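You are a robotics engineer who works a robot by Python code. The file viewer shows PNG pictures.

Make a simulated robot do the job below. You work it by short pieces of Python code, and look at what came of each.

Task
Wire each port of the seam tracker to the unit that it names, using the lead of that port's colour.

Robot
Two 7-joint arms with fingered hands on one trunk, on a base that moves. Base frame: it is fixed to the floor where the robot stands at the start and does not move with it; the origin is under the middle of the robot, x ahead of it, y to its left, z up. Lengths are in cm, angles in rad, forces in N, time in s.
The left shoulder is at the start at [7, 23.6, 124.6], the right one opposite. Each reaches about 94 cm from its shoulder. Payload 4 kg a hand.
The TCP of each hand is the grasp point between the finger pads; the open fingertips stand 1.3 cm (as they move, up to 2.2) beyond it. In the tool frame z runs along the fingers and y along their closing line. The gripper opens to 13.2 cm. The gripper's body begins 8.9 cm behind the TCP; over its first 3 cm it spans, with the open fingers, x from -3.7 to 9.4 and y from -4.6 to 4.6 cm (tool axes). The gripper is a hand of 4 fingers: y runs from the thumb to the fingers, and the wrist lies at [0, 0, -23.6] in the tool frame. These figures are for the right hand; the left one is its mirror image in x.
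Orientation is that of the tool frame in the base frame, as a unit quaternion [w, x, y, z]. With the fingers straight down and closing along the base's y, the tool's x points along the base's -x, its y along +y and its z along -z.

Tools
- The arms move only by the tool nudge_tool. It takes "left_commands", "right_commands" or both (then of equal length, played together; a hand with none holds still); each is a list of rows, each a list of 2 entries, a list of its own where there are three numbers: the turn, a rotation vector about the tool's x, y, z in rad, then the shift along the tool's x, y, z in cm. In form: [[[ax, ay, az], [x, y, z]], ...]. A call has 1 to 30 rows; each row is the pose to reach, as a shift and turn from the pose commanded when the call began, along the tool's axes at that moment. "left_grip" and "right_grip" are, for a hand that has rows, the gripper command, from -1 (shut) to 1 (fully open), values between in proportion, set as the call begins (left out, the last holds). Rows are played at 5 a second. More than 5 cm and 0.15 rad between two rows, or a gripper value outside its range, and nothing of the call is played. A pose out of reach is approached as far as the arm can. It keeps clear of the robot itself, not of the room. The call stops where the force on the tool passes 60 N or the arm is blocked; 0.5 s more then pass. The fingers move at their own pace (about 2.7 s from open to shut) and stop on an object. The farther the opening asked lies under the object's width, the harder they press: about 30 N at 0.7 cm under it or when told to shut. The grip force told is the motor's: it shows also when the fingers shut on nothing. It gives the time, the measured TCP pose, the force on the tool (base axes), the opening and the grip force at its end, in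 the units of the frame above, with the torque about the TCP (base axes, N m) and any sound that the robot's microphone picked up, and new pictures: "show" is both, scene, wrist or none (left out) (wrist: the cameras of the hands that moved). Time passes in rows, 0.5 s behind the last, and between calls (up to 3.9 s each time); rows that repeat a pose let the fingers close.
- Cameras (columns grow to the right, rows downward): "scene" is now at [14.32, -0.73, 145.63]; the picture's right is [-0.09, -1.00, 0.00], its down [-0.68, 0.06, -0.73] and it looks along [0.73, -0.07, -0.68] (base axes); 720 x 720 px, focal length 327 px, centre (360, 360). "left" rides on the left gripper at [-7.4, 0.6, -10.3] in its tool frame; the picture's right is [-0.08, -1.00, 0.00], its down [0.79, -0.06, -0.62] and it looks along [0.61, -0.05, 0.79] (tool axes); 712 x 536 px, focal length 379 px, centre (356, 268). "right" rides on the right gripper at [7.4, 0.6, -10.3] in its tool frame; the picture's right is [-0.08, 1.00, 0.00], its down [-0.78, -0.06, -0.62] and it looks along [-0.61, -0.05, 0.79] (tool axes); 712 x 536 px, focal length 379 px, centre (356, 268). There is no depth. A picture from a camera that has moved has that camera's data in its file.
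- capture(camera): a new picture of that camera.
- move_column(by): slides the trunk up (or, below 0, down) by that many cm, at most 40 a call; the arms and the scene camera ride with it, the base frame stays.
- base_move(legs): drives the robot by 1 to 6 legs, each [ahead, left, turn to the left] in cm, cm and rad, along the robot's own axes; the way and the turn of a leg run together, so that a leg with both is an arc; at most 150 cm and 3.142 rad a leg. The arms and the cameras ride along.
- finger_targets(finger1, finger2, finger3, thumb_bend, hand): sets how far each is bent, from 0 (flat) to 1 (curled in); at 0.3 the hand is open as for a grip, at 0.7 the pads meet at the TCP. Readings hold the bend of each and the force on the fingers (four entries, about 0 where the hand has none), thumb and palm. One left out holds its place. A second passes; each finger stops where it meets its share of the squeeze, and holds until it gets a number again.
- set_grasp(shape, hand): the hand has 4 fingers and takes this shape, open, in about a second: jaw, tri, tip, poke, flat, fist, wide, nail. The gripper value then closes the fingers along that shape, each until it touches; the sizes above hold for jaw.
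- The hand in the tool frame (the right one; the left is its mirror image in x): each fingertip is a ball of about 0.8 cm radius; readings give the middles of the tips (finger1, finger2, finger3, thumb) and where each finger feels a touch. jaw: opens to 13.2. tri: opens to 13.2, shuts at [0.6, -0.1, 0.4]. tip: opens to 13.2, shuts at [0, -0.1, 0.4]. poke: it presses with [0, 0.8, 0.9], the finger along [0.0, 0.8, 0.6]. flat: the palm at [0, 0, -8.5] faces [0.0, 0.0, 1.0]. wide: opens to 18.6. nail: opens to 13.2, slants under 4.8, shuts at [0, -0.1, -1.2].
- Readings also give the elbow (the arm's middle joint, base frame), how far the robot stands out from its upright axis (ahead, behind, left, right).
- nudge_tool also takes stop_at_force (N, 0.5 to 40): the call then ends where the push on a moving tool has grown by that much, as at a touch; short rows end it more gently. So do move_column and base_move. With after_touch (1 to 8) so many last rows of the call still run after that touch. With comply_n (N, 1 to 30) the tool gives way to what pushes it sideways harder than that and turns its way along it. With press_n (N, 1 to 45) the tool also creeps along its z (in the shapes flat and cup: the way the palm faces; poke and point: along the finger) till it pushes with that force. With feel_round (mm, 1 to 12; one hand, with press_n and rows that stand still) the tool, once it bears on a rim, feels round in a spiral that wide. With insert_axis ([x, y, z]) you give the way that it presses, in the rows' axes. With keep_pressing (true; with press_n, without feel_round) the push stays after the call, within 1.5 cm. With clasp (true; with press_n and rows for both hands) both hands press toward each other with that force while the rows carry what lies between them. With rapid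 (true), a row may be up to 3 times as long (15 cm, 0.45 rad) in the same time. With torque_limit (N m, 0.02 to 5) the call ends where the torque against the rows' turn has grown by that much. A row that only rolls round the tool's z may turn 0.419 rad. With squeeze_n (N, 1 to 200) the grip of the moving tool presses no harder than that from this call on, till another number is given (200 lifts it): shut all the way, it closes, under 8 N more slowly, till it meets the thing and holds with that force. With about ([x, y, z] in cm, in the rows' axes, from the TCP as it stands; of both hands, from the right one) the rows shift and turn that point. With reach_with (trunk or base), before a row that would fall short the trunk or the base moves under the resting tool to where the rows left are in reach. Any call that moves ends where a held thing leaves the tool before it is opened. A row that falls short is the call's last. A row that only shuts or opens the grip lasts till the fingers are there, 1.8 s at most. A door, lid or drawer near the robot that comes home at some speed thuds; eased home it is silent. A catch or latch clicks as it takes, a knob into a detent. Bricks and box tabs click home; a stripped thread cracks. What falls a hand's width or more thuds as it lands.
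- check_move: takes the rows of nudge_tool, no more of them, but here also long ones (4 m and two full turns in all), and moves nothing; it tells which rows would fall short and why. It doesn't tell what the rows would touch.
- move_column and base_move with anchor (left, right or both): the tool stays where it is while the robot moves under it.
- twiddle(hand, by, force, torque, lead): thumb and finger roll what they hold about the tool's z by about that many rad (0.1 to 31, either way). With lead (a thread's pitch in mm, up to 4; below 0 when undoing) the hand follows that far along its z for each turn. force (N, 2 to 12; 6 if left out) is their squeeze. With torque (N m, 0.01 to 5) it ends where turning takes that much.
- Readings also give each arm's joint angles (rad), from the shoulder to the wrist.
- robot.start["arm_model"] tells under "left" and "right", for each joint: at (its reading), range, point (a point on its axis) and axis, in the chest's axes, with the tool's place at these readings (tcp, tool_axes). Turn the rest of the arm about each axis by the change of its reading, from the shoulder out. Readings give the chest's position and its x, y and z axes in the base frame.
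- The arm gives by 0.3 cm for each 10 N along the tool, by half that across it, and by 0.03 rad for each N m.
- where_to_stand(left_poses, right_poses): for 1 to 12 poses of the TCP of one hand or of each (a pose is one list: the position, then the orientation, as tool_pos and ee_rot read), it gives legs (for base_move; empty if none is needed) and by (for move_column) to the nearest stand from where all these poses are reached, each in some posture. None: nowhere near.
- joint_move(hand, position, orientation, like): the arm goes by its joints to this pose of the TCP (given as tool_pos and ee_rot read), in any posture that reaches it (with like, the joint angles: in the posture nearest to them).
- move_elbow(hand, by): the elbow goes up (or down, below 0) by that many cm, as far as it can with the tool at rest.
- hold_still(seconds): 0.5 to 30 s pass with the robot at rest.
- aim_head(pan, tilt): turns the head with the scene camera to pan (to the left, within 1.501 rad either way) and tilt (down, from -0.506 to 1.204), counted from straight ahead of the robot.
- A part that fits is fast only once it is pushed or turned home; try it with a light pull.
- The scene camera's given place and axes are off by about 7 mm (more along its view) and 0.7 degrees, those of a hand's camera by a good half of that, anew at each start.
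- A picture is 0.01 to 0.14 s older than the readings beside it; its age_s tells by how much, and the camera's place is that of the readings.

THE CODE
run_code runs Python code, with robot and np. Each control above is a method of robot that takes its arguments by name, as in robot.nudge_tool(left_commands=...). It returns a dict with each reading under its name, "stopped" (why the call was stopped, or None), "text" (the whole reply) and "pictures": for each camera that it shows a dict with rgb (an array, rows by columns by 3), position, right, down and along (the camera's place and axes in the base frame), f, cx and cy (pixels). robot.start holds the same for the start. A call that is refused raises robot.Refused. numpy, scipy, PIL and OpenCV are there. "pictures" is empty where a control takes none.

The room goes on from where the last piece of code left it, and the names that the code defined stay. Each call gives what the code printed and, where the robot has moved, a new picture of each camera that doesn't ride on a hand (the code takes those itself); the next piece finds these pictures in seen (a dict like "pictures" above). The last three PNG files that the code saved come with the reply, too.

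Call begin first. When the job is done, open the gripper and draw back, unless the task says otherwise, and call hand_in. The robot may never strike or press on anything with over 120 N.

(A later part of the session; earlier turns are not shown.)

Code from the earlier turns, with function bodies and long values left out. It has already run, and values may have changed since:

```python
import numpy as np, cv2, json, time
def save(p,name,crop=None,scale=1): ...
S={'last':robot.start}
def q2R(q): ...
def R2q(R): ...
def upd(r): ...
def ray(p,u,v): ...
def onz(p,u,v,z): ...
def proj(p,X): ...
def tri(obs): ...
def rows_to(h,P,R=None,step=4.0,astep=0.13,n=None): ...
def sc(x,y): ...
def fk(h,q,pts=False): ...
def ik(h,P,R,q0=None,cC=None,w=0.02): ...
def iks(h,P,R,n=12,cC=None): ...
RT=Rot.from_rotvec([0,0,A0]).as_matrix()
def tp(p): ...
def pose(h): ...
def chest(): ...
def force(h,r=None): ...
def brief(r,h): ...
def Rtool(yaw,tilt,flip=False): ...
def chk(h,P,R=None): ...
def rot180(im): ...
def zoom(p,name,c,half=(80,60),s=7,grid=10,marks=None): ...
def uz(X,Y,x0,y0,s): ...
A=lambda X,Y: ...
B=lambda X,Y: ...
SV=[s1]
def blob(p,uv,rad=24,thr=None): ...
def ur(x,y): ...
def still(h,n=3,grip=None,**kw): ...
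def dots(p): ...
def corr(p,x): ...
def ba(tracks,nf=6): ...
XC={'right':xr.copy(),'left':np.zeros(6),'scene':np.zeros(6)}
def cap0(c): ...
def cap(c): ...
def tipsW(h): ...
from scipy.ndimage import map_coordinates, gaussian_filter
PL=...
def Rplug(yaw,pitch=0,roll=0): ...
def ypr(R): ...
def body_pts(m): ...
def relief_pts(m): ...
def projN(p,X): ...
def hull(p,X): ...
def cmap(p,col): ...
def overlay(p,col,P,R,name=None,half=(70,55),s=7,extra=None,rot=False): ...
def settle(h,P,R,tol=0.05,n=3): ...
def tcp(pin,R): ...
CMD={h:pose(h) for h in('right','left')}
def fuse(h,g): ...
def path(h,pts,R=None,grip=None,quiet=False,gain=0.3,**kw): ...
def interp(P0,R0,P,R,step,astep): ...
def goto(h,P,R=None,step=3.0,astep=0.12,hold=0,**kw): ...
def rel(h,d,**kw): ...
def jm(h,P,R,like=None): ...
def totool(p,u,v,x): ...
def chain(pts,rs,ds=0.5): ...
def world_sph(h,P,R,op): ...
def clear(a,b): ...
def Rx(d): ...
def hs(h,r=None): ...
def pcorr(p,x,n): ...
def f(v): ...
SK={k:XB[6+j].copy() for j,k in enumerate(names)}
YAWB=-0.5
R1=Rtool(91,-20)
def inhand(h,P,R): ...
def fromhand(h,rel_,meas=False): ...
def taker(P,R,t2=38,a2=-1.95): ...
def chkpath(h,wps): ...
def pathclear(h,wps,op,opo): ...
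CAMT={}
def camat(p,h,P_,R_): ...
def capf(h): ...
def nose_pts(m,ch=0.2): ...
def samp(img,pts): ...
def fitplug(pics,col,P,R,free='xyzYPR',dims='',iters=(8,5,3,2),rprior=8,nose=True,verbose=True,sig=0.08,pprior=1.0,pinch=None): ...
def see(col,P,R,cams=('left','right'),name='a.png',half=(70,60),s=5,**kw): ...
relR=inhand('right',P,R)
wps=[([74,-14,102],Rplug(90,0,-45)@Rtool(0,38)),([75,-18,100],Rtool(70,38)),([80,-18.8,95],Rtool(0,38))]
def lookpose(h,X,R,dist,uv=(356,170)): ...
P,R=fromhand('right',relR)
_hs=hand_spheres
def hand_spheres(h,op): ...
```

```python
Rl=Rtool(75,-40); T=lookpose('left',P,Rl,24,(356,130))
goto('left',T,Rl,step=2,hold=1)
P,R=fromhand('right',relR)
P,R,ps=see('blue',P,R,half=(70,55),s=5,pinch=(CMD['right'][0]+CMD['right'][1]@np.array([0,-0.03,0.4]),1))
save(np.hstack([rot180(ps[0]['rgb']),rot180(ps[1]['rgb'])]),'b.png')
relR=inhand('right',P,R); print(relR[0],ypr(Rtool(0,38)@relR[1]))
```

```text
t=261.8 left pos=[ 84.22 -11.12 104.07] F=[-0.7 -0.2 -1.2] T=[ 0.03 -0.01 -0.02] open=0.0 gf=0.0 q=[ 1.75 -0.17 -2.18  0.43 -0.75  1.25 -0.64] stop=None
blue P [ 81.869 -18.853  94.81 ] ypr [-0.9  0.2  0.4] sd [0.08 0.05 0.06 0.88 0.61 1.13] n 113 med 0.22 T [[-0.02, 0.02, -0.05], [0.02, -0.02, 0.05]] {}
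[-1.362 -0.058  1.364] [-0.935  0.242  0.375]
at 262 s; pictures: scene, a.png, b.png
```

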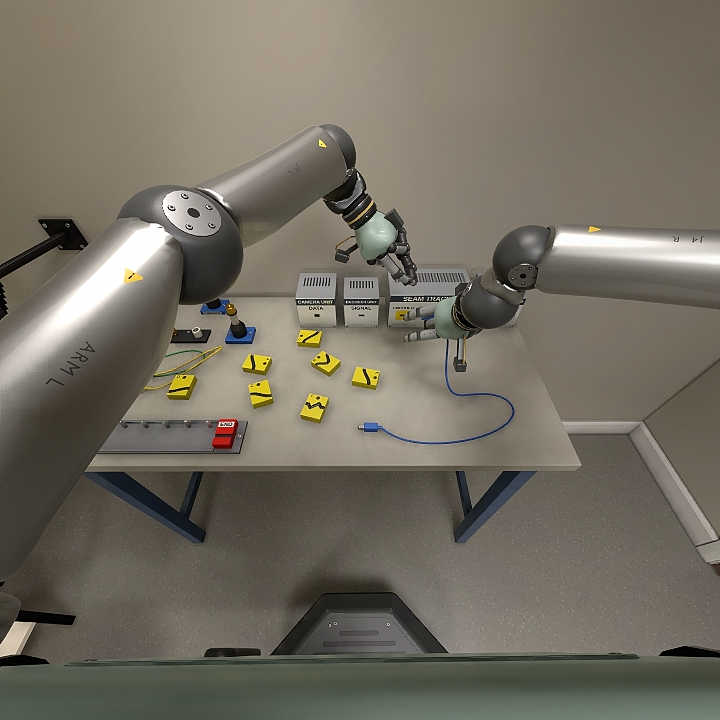

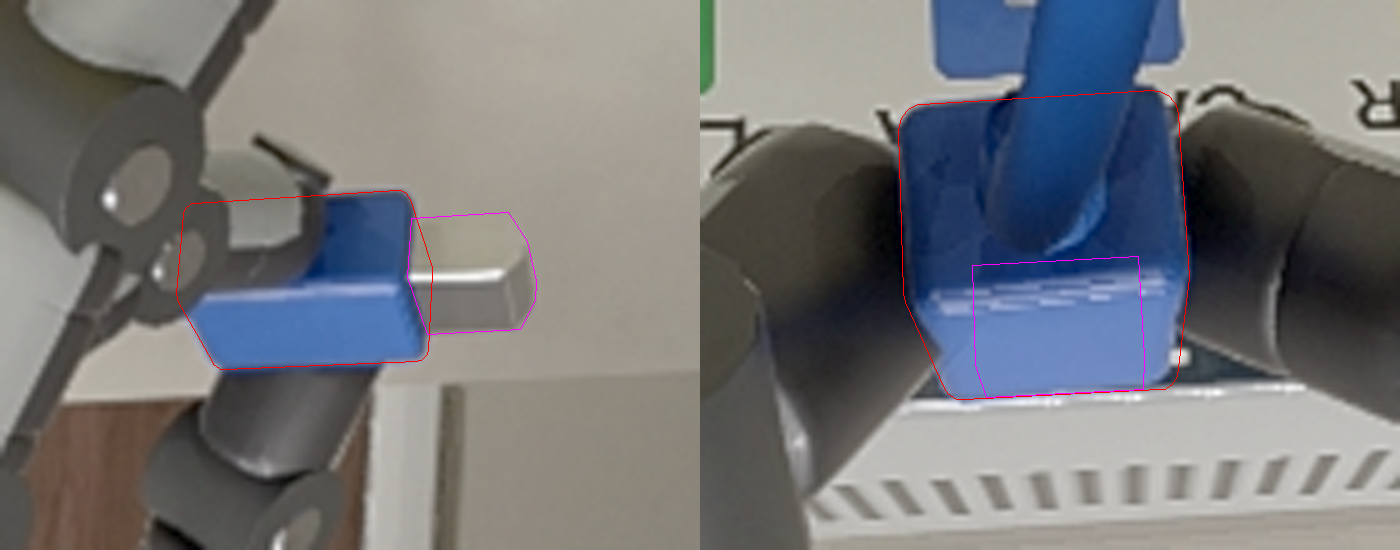

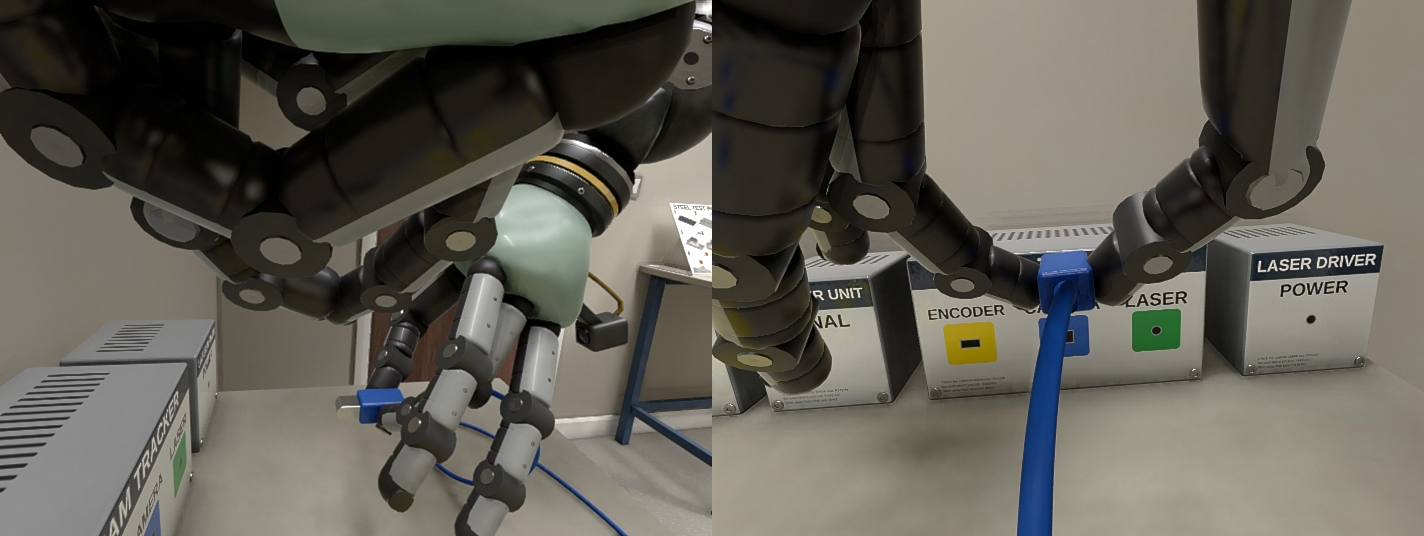

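```python
RB=Rplug(YAWB,0,0)
def plugpose(h,rel_,Pp,Rp_):
    Rh=Rp_@rel_[1].T; return np.array(Pp)-Rh@rel_[0],Rh
def sockmarks(k,sq=1.63):
    w,hh={'enc':(1.33,.57),'sig':(1.33,.57),'cam':(1.31,.91),'data':(1.31,.91)}.get(k,(.6,.6))
    return [[SK[k]+RB@[0,a*x,b*y] for a,b in((1,1),(1,-1),(-1,-1),(-1,1))] for x,y in((w/2,hh/2),(sq,sq))]
def preins(col,k,gap): return SK[k]-RB@[PL[col]['nl']+gap,0,0]
T,Rh=plugpose('right',relR,preins('blue','cam',4),RB)
goto('right',T,Rh,step=1.5)
T,Rh=plugpose('right',relR,preins('blue','cam',1.5),RB)
goto('right',T,Rh,step=0.8,hold=1)
Rl=Rtool(85,-42); Tl=lookpose('left',SK['cam']-[1,0,0],Rl,27,(420,130)); print(Tl)
pathclear('left',[(Tl,Rl)],'fist',1.4); chkpath('left',[(Tl,Rl)])
pR=capf('right'); P,R=fromhand('right',relR)
overlay(pR,'blue',P,R,'a.png',half=(150,100),s=4,extra=sockmarks('cam'),rot=True); save(rot180(pR['rgb']),'b.png',scale=1.4)
```

```text
t=263.9 right pos=[ 86.45 -18.81  86.63] F=[0.1 0.8 0.3] T=[ 0.03 -0.03 -0.01] open=1.37 gf=30.1 q=[ 1.62  0.6  -1.97  1.58 -0.8  -0.51  0.88] stop=None
t=265.2 right pos=[ 88.95 -18.62  86.73] F=[ 0.4 -0.  -0.8] T=[-0.01  0.02  0.  ] open=1.37 gf=29.6 q=[ 1.6   0.55 -1.96  1.48 -0.79 -0.46  0.83] stop=None
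[89.456 -8.103 97.018]
clearance, lowest z [(3.33, 94.9)]
2 every row is in reach
at 265 s; pictures: scene, a.png, b.png
```

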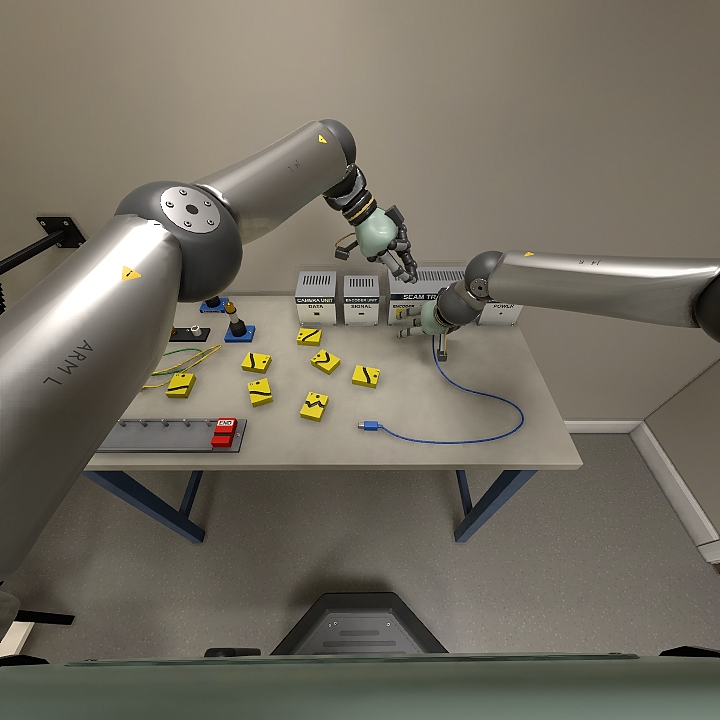

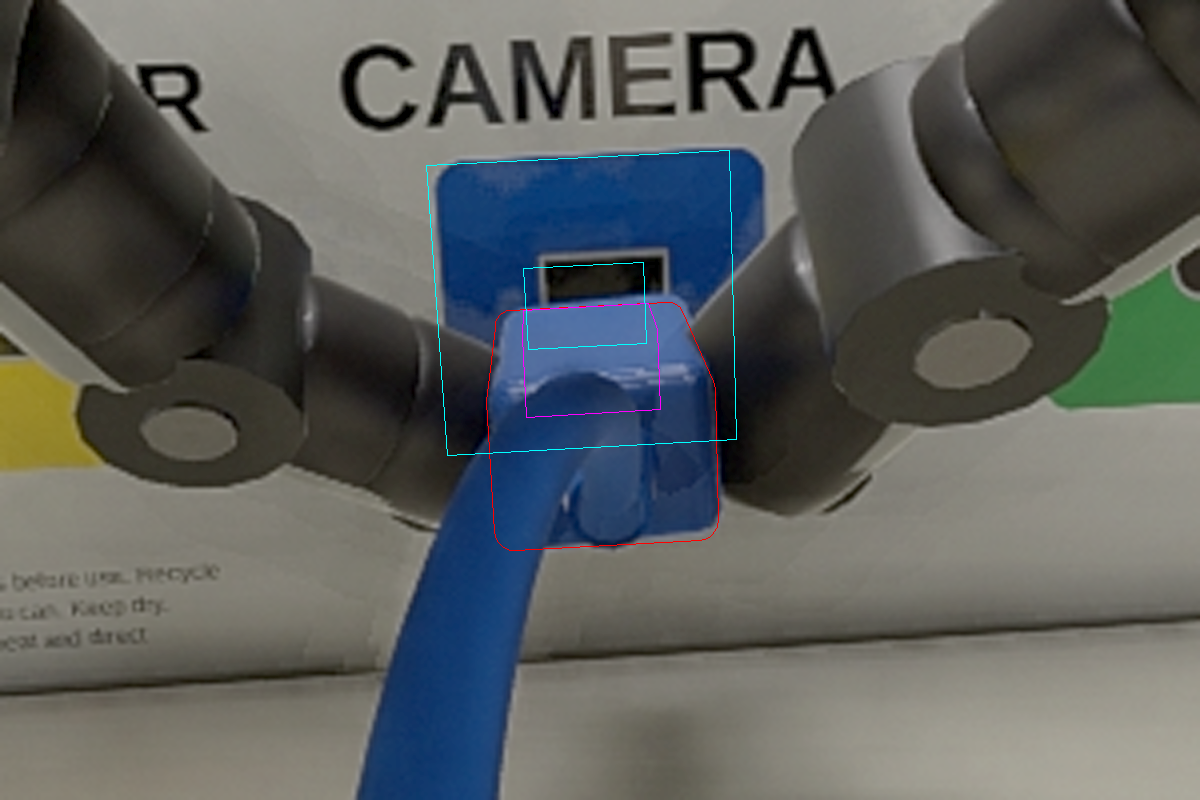

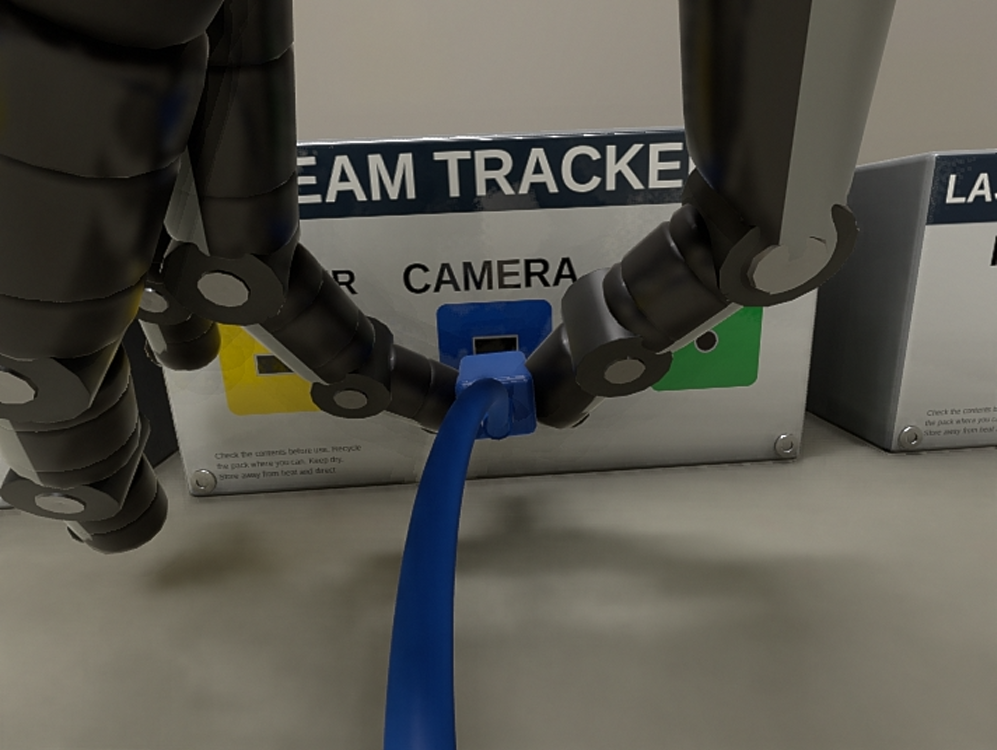

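```python
goto('left',Tl,Rl,step=1.5,hold=1)
def rect(p,k,ext=(4,4.2,3.6),res=0.025):
    ys=np.arange(ext[0],-ext[0],-res); zs=np.arange(ext[1],-ext[2],-res)
    Y,Zz=np.meshgrid(ys,zs); X=SK[k]+Y[...,None]*RB[:,1]+Zz[...,None]*RB[:,2]
    uv=projN(p,X.reshape(-1,3)).reshape(Y.shape+(2,)).astype(np.float32)
    return cv2.remap(p['rgb'],uv[...,0],uv[...,1],cv2.INTER_CUBIC),Y,Zz
REF={}
for k,i in dict(enc=4,cam=0,las=1,pow=2,sig=5,data=7).items():
    p=corr(SV[i],XC['right']); b=blob(p,proj(p,SK[k]),thr=70 if k=='las' else 95); o,d=ray(p,*b[0]); X=o+d*((SK[k]-o)@RB[:,0])/(d@RB[:,0])
    p['position']=p['position']+(SK[k]-X); REF[k]=rect(p,k)[0]; print(k,SK[k]-X)
def panel(p,k,box=(-2.0,2.0,0.9,3.3),name=None):
    im,Y,Zz=rect(p,k); res=0.025
    def hp(a): g=a.astype(np.float32).mean(2); return gaussian_filter(g,1.5)-gaussian_filter(g,12)
    m=(Y>box[0])&(Y<box[1])&(Zz>box[2])&(Zz<box[3]); ys,xs=np.nonzero(m); y0,y1,x0,x1=ys.min(),ys.max(),xs.min(),xs.max()
    Rm=cv2.matchTemplate(hp(im)[max(0,y0-30):y1+30,x0-30:x1+30],hp(REF[k])[y0:y1,x0:x1],cv2.TM_CCOEFF_NORMED)
    _,mx,_,(bx,by)=cv2.minMaxLoc(Rm); dy=by-(y0-max(0,y0-30)); dx=bx-30
    d=-dx*res*RB[:,1]-dy*res*RB[:,2]
    print('panel',k,'shift',d.round(3),'score',round(mx,2))
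    if name: save(np.hstack([REF[k],im]),name,scale=2)
    return d
pR=capf('right'); d=panel(pR,'cam',name='b.png')
def seeins(col,k,rel_,name='a.png',left=True,**kw):
    pR=capf('right'); d=panel(pR,k,**({'box':kw.pop('box')} if 'box' in kw else {})); ps=[pR]+([capf('left')] if left else [])
    P,R=fromhand('right',rel_)
    P,R,_=fitplug(ps,col,P,R,pinch=(CMD['right'][0]+CMD['right'][1]@np.array([0,-0.03,0.4]),1),rprior=3,pprior=0.15,sig=0.1,**kw)
    T=S['T']; P=P+T[0]; tip=P+R@[PL[col]['nl'],0,0]; e=RB.T@(tip-(SK[k]+d))
    print('nose tip - socket (in,left,up)',e.round(2),'ypr',ypr(RB.T@R).round(1))
    save(np.hstack([overlay(p,col,P-T[0]+t,R,half=(80,60),s=5 if left else 7,extra=[np.array(x)+(d if i==0 else 0) for x in sockmarks(k,1.75)],rot=True) for i,(p,t) in enumerate(zip(ps,T))]),name)
    return e,P,R,ps
e,P,R,ps=seeins('blue','cam',relR)
```

```text
t=267.3 left pos=[89.59 -8.02 96.89] F=[ 0.3  0.2 -0.1] T=[-0.    0.01 -0.02] open=0.0 gf=0.1 q=[ 1.57 -0.15 -2.35  0.25 -0.22  1.26 -0.17] stop=None
enc [ 0.     0.011 -0.043]
cam [ 0.     0.007 -0.019]
las [-0.    -0.038  0.029]
pow [0.001 0.15  0.061]
sig [ 0.     0.034 -0.007]
data [-0.001 -0.068 -0.088]
panel cam shift [-0.002 -0.25   0.05 ] score 0.97
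panel cam shift [-0.002 -0.25   0.05 ] score 0.98
blue P [ 90.779 -18.77   86.547] ypr [-0.7 -0.9  0.4] sd [0.08 0.05 0.07 1.16 1.05 1.75] n 79 med 0.2 T [[-0.0, -0.04, 0.03], [-0.04, -0.01, -0.02]] {}
nose tip - socket (in,left,up) [-1.6   0.22 -0.03] ypr [-0.2 -0.9  0.4]
at 267 s; pictures: scene, b.png, a.png
```

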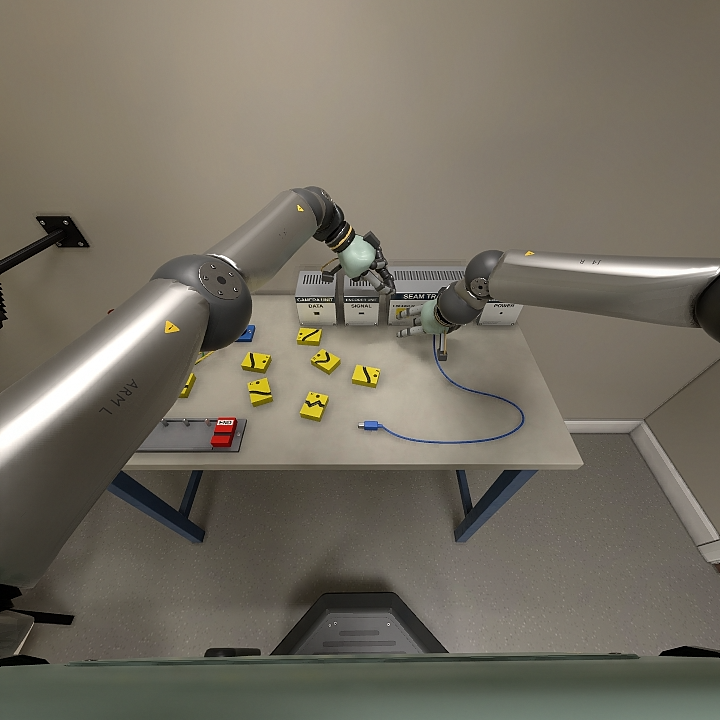

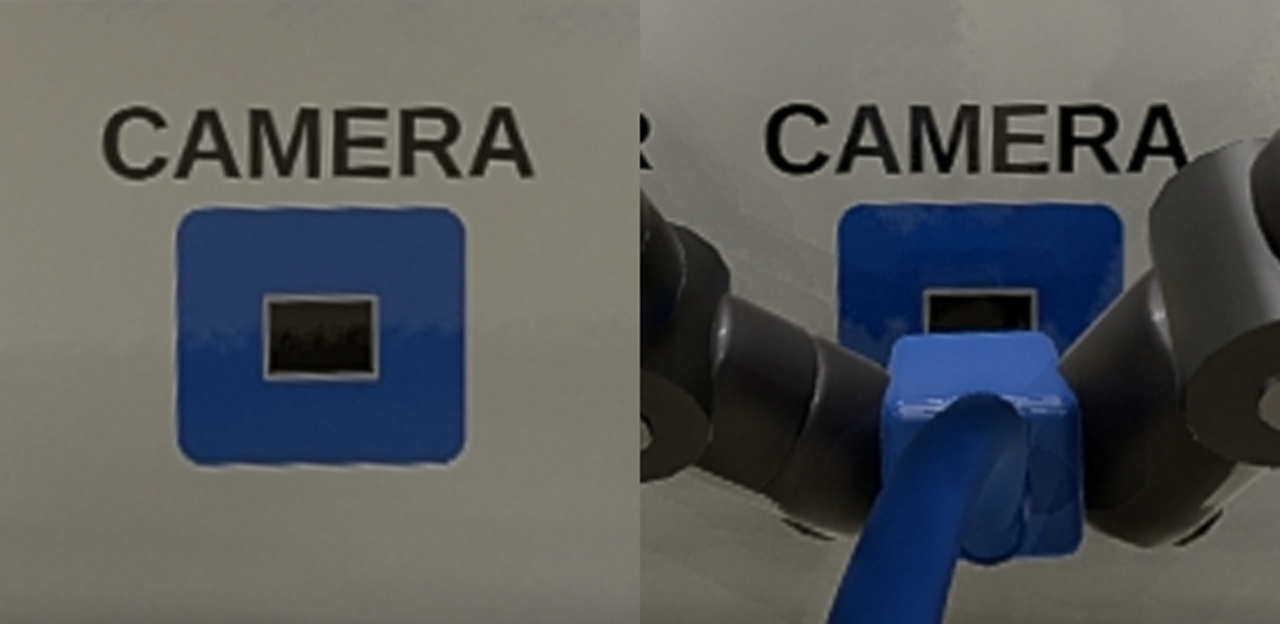

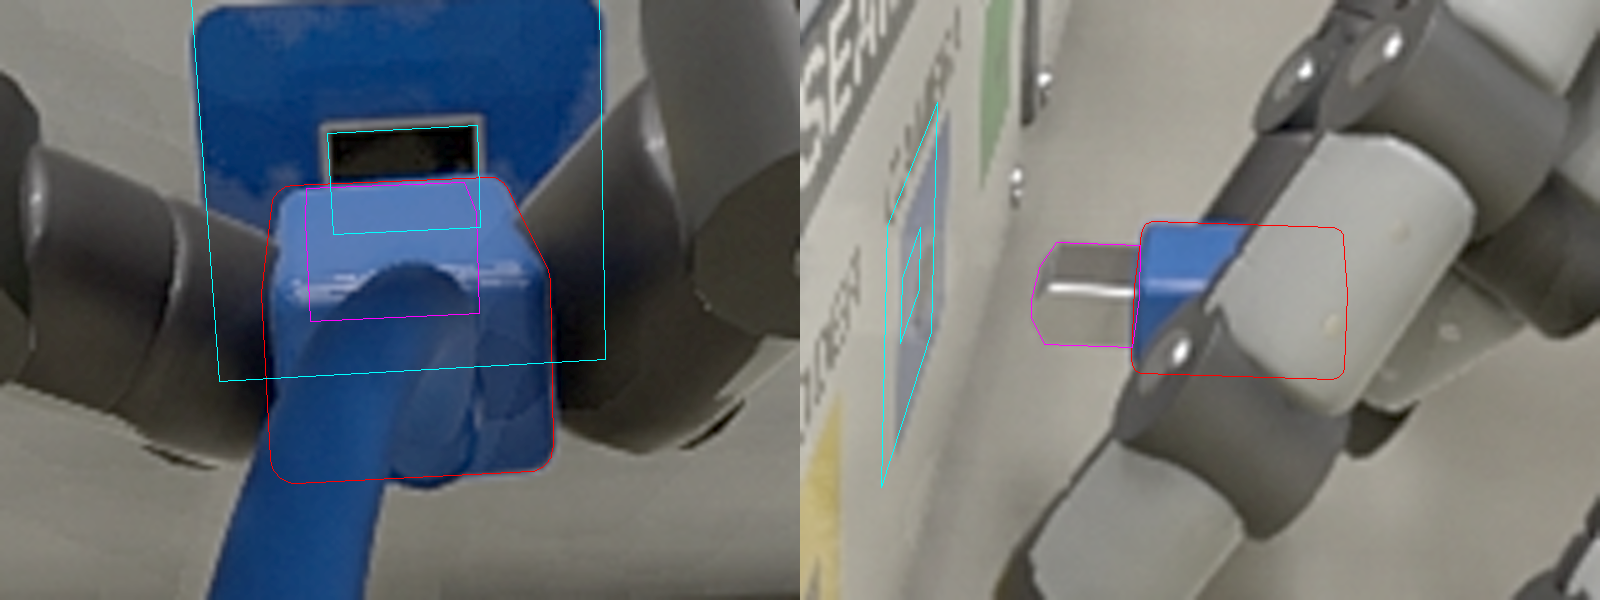

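```python
def nudgeB(d,step=0.25,**kw): return goto('right',CMD['right'][0]+RB@np.array(d,float),step=step,gain=0.0,**kw)
relR=inhand('right',P,R)
nudgeB([1.0,-e[1],-e[2]],hold=1)
e,P,R,ps=seeins('blue','cam',relR)
```

```text
t=268.6 right pos=[ 90.   -18.88  86.89] F=[ 0.5 -0.2 -0.7] T=[-0.04  0.01  0.04] open=1.32 gf=29.7 q=[ 1.6   0.55 -1.95  1.44 -0.78 -0.44  0.81] stop=None
panel cam shift [-0.002 -0.175  0.025] score 0.97
blue P [ 91.742 -19.03   86.614] ypr [-1.2 -0.8  1.6] sd [0.08 0.06 0.07 1.33 1.17 1.94] n 69 med 0.18 T [[0.03, -0.07, 0.02], [-0.04, -0.0, -0.02]] {}
nose tip - socket (in,left,up) [-0.61 -0.14  0.05] ypr [-0.7 -0.8  1.6]
at 269 s; pictures: scene, a.png
```

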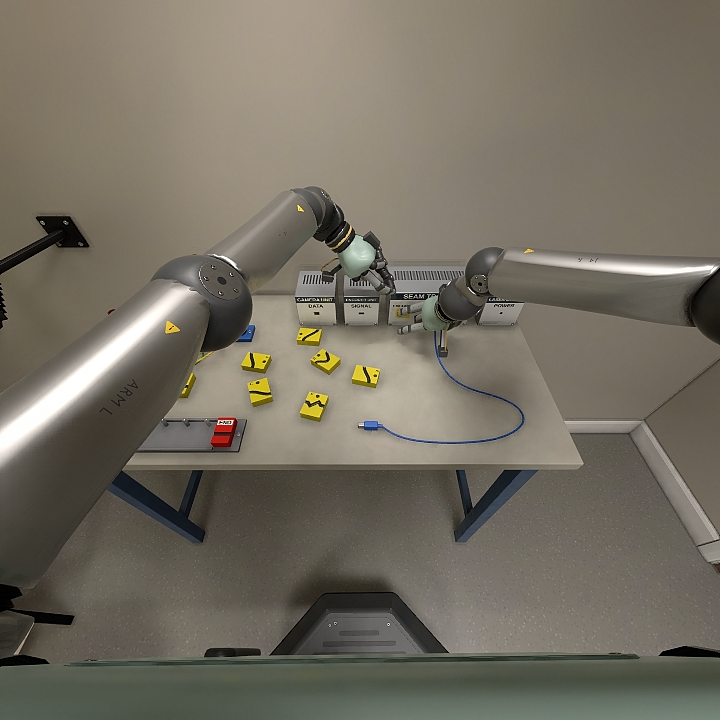

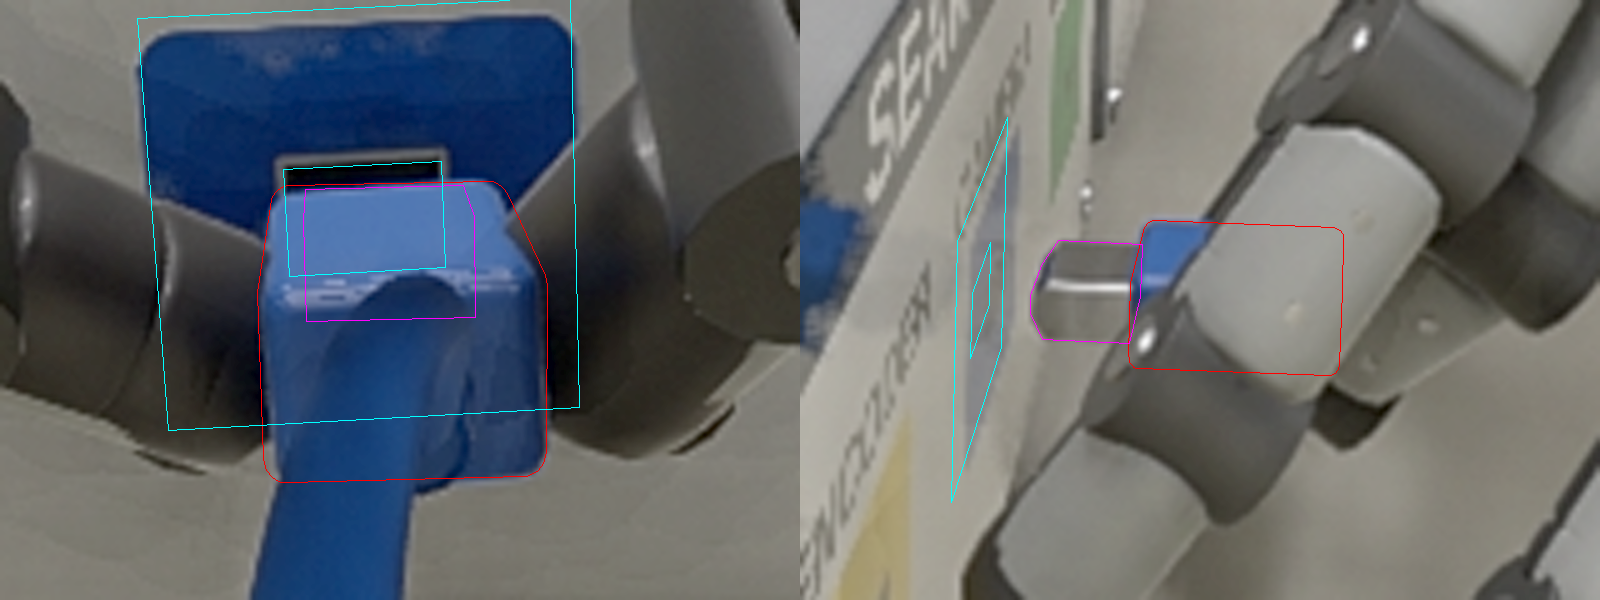

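```python
relR=(np.array([-1.362,-0.06,1.364]),Rtool(0,38).T@Rplug(-0.7,-0.3,0.4))
def err(col,k,rel_,name='a.png',box=(-2.0,2.0,0.9,3.3),left=True):
    pR=capf('right'); d=panel(pR,k,box=box); P,R=fromhand('right',rel_)
    e=RB.T@(P+R@[PL[col]['nl'],0,0]-(SK[k]+d)); print('nose tip - socket (in,left,up)',e.round(2),'ypr',ypr(RB.T@R).round(1))
    ps=[pR]+([capf('left')] if left else [])
    save(np.hstack([overlay(p,col,P,R,half=(80,60),s=5 if left else 7,extra=[np.array(x)+(d if i==0 else 0) for x in sockmarks(k,1.75)][:1],rot=True) for i,p in enumerate(ps)]),name)
    return e
e=err('blue','cam',relR)
nudgeB([0.2,-e[1],-e[2]],hold=1)
e=err('blue','cam',relR)
r=nudgeB([-e[0]+0.4,0,0],step=0.1,stop_at_force=5)
r=upd(robot.hold_still(seconds=0.5)); print(RT.T@r['right_mean force']); hs('right')
e=err('blue','cam',relR,name='b.png')
```

```text
panel cam shift [-0.002 -0.175  0.025] score 0.97
nose tip - socket (in,left,up) [-0.51 -0.01 -0.03] ypr [ 0.1 -0.6  0. ]
t=269.6 right pos=[ 90.15 -18.94  86.78] F=[ 0.1 -0.3  0.3] T=[ 0.02 -0.01 -0.01] open=1.32 gf=29.5 q=[ 1.6   0.54 -1.95  1.42 -0.78 -0.43  0.81] stop=None
panel cam shift [-0.002 -0.2    0.025] score 0.97
nose tip - socket (in,left,up) [-0.31  0.02  0.  ] ypr [ 0.1 -0.6  0. ]
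t=271.7 right pos=[ 90.84 -18.89  86.81] F=[-1.7  0.9 -0.5] T=[-0.01 -0.01  0.02] open=1.32 gf=29.5 q=[ 1.6   0.53 -1.95  1.39 -0.78 -0.42  0.79] stop=None
[-2.352  0.751  0.02 ]
right tip open 1.32 gf 29.6 bend [0.26, 0.68, 0.27, 0.66] ff [0.1, 28.0, 0.0, 0.0, 27.2, 0.1] tips [[2.33, 7.84, 0.4], [0.0, 1.31, 0.39], [-2.31, 7.79, 0.38], [-0.04, -1.51, 0.32]]
panel cam shift [-0.002 -0.25   0.05 ] score 0.94
nose tip - socket (in,left,up) [ 0.4   0.08 -0.02] ypr [ 0.1 -0.6  0. ]
at 272 s; pictures: scene, a.png, b.png
```

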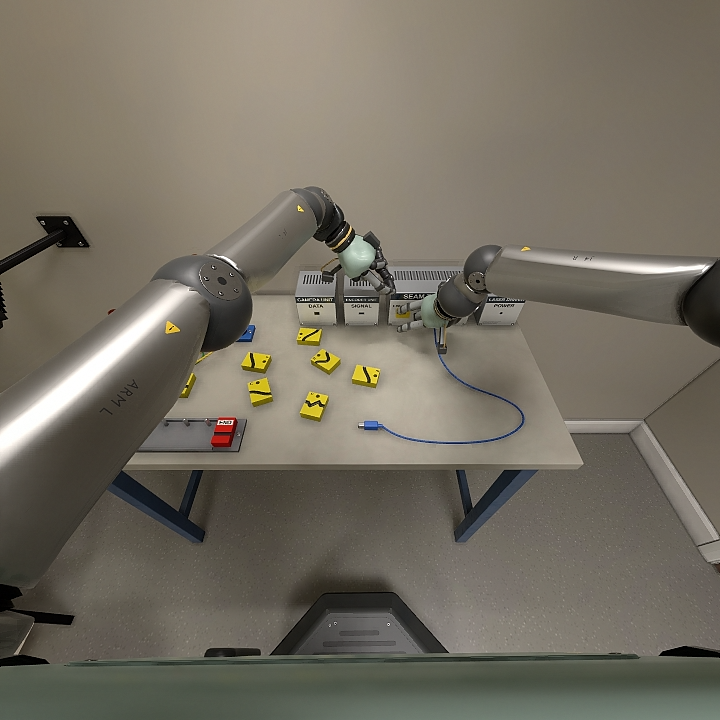

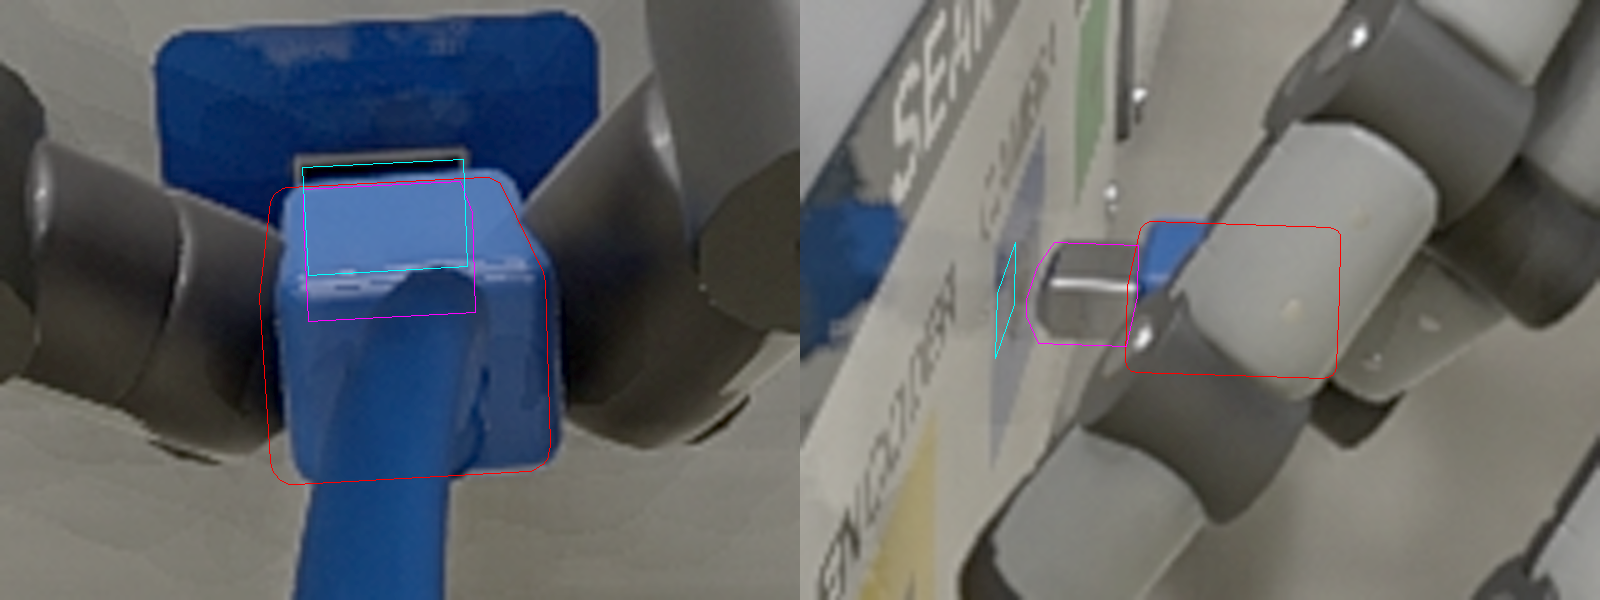

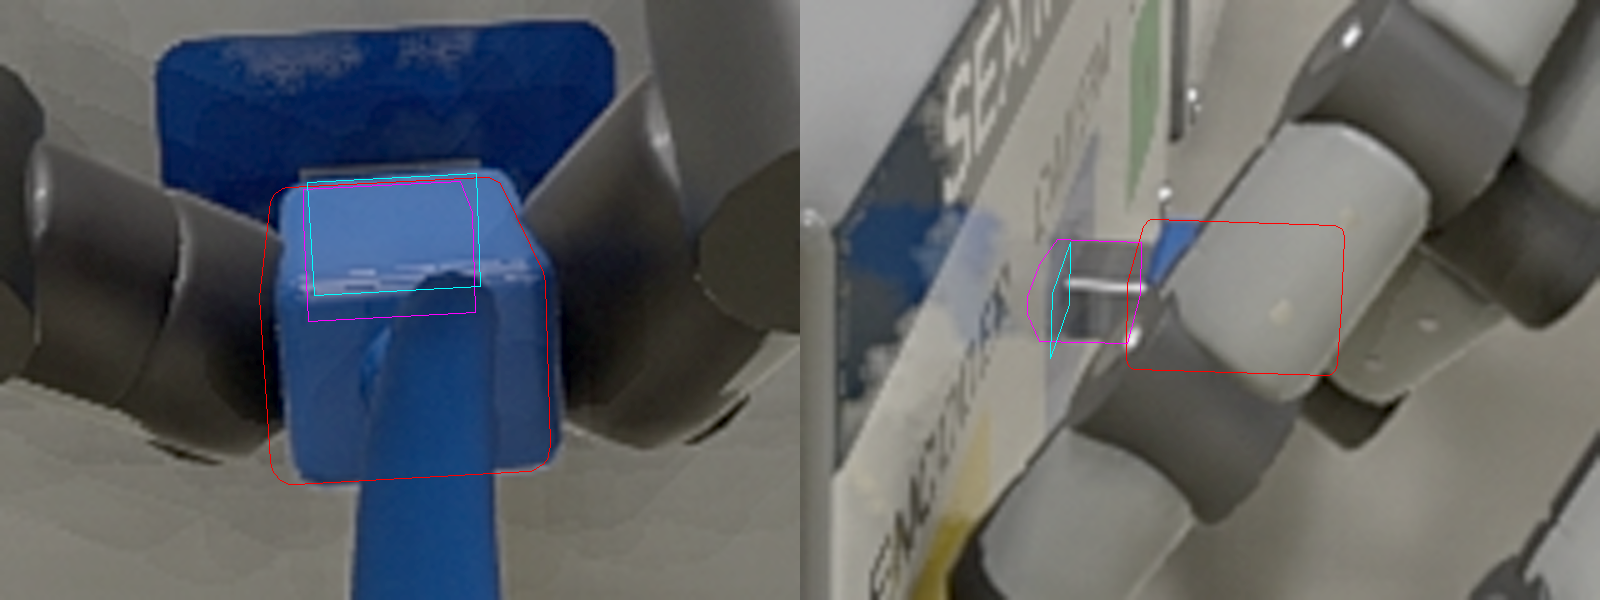

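```python
r=upd(robot.finger_targets(hand='right',finger1=0,finger3=0)); hs('right'); brief(r,'right')
r=upd(robot.hold_still(seconds=1)); print(RT.T@r['right_mean force']); hs('right')
e=err('blue','cam',relR,name='b.png')
```

```text
right fingers open 10.49 gf 27.9 bend [0.01, 0.67, 0.0, 0.66] ff [0.0, 28.9, 0.0, 0.1, 27.9, 0.1] tips [[2.31, 10.16, -1.23], [0.0, 1.31, 0.39], [-2.27, 10.53, -1.34], [0.02, -1.37, 0.26]]
t=273.1 right pos=[ 90.85 -18.9   86.81] F=[-2.   1.3  0.6] T=[-0.    0.01  0.01] open=10.49 gf=27.9 q=[ 1.6   0.53 -1.95  1.39 -0.78 -0.42  0.79] stop=None
[-2.399  1.119  0.01 ]
right fingers open 10.55 gf 28.8 bend [0.0, 0.67, 0.0, 0.66] ff [0.0, 28.9, 0.0, 0.0, 27.8, 0.0] tips [[2.28, 10.28, -1.21], [0.0, 1.31, 0.39], [-2.27, 10.53, -1.34], [0.02, -1.37, 0.26]]
panel cam shift [-0.002 -0.225  0.05 ] score 0.94
nose tip - socket (in,left,up) [ 0.4   0.05 -0.02] ypr [ 0.1 -0.6  0. ]
at 274 s; pictures: scene, b.png
```

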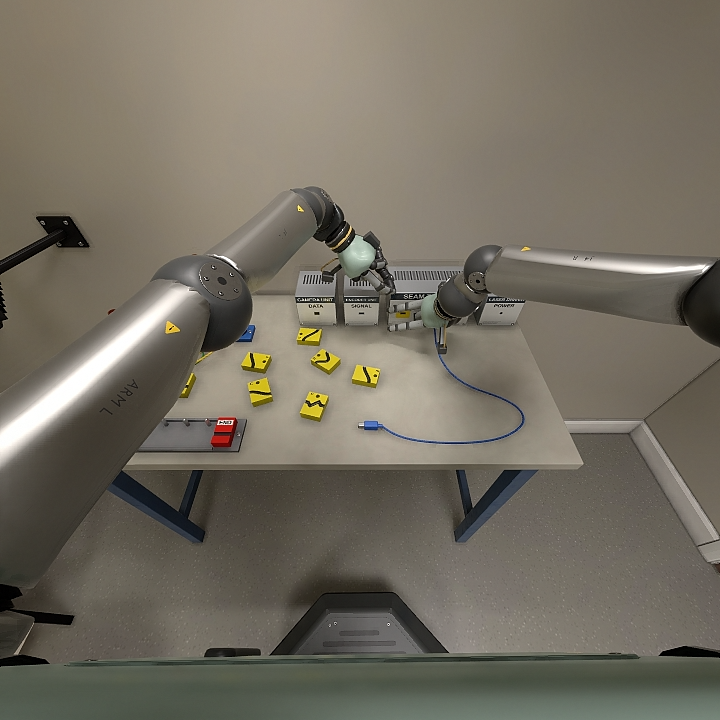

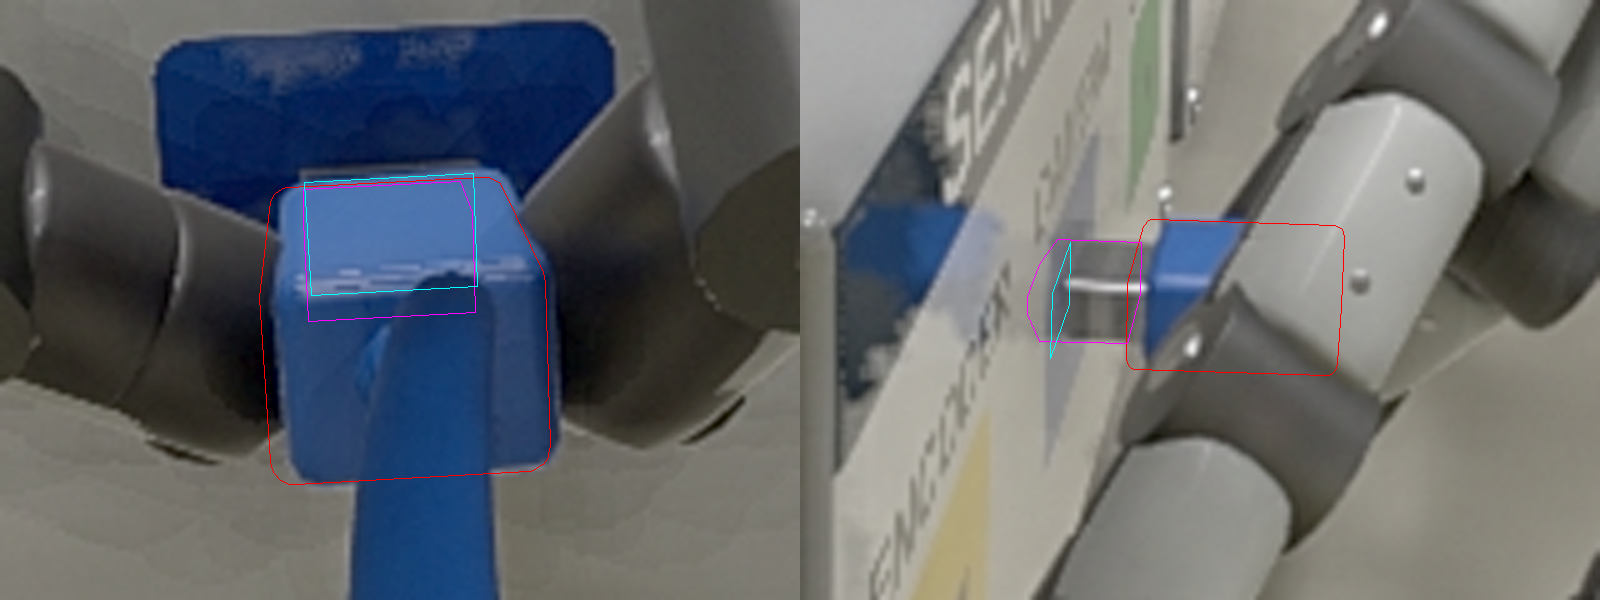

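```python
def push(total,step=0.2,fmax=18,k=0.018):
    done=0; F=np.zeros(3)
    while done<total-1e-6:
        lat=np.clip(F[1:]*k,-0.08,0.08)
        r=nudgeB([step,lat[0],lat[1]],step=0.12,hold=3,quiet=True); done+=step
        F=RB.T@RT.T@np.array(r.get('right_mean force',r['right_force']))
        print(round(done,2),'pos',pose('right')[0].round(2),'F',F.round(1),'T',(RT.T@r['right_wrist_torque']).round(2),'ff',r['right_finger forces'],r['stopped'])
        if r['stopped'] or -F[0]>fmax: break
    return F
nudgeB([0,0.03,0],quiet=True)
F=push(1.2,fmax=14)
e=err('blue','cam',relR,name='b.png')
```

```text
0.2 pos [ 90.95 -19.    86.78] F [-3.9  0.9 -0.1] T [ 0.04 -0.01  0.03] ff [0.1, 29.1, 0.1, 0.0, 28.2, 0.1] None
0.4 pos [ 91.16 -18.88  86.84] F [-2.9  0.1  0.2] T [-0.02  0.03  0.03] ff [0.1, 28.7, 0.0, 0.0, 28.8, 0.0] None
0.6 pos [ 91.29 -18.88  86.78] F [-5.9 -0.   0. ] T [-0.01 -0.    0.  ] ff [0.0, 29.1, 0.0, 0.0, 28.9, 0.0] None
0.8 pos [ 91.34 -18.88  86.76] F [-7.5  0.2  0.2] T [-0.02 -0.    0.01] ff [0.0, 29.4, 0.1, 0.1, 29.3, 0.0] None
1.0 pos [ 91.44 -18.8   86.79] F [-9.5  0.2 -0. ] T [-0.02  0.04  0.01] ff [0.0, 29.6, 0.0, 0.1, 29.8, 0.0] None
1.2 pos [ 91.69 -18.84  86.86] F [-10.8  -0.7   0.3] T [-0.01  0.03 -0.02] ff [0.1, 29.6, 0.0, 0.1, 30.4, 0.1] None
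panel cam shift [-0.002 -0.225  0.1  ] score 0.8
nose tip - socket (in,left,up) [ 1.6   0.1  -0.07] ypr [ 0.1 -0.6  0. ]
at 281 s; pictures: scene, b.png
```

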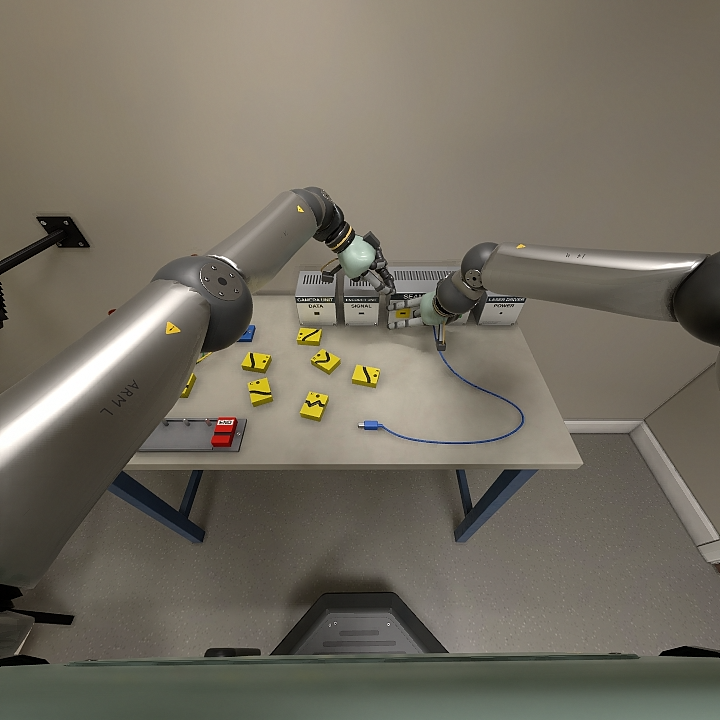

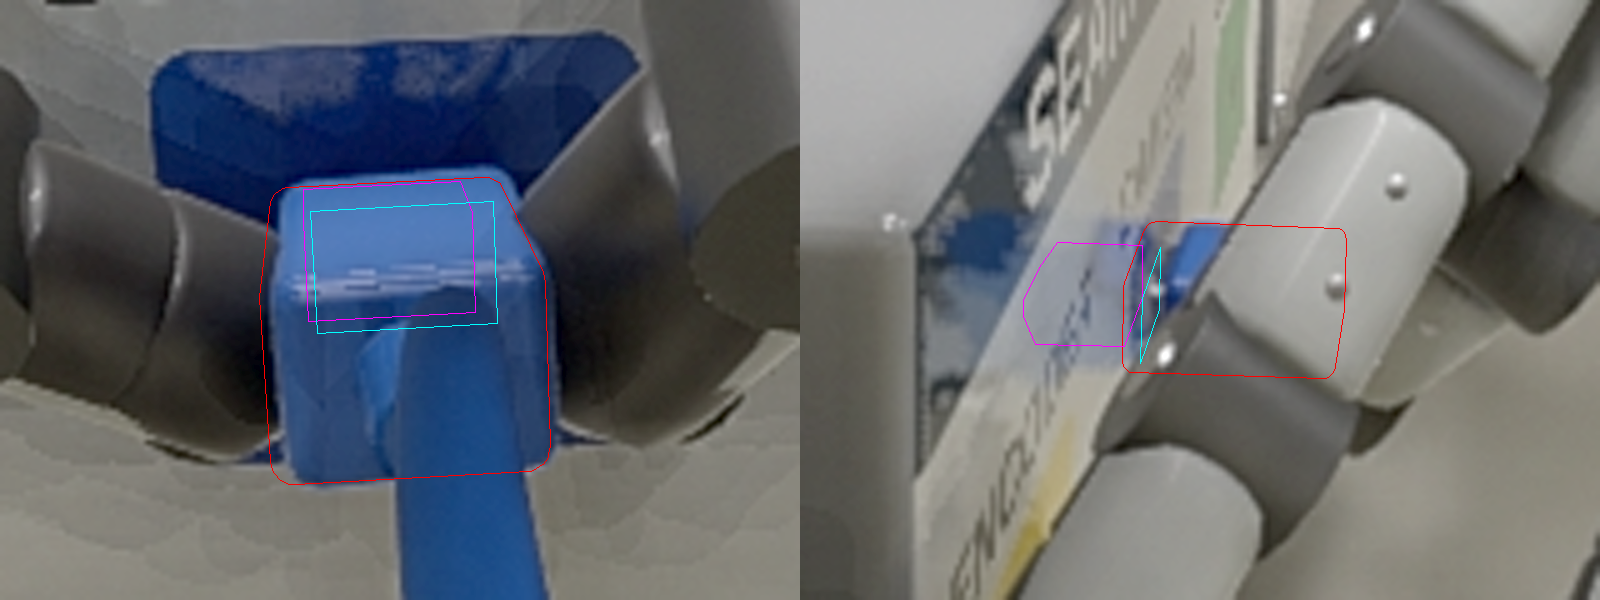

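```python
F=push(0.9,step=0.15,fmax=21)
e=err('blue','cam',relR,name='b.png')
```

```text
>> heard: snap
0.15 pos [ 91.83 -18.87  86.83] F [-9.1 -0.4  0. ] T [-0.01 -0.01 -0.03] ff [0.0, 29.7, 0.0, 0.0, 30.1, 0.0] None
0.3 pos [ 91.85 -18.88  86.83] F [-10.   -0.   -0.2] T [-0.03  0.03  0.01] ff [0.1, 29.8, 0.0, 0.0, 30.2, 0.0] None
0.45 pos [ 91.89 -18.88  86.82] F [-14.8  -0.7   0.8] T [0.02 0.03 0.  ] ff [0.0, 30.2, 0.0, 0.1, 31.1, 0.1] None
0.6 pos [ 91.96 -18.95  86.72] F [-17.1  -1.2   1.1] T [-0.01  0.03  0.03] ff [0.0, 30.7, 0.1, 0.0, 32.0, 0.0] None
0.75 pos [ 91.99 -18.97  86.7 ] F [-20.8  -0.3   1.4] T [-0.01  0.03  0.02] ff [0.0, 31.9, 0.0, 0.0, 32.8, 0.0] None
0.9 pos [ 92.01 -18.94  86.71] F [-23.8  -1.4   0.9] T [ 0.02  0.01 -0.01] ff [0.0, 31.4, 0.0, 0.1, 33.3, 0.0] None
panel cam shift [-0.002 -0.25   0.15 ] score 0.81
nose tip - socket (in,left,up) [ 1.87  0.09 -0.09] ypr [ 0.2 -0.9 -0.4]
at 288 s; pictures: scene, b.png
```

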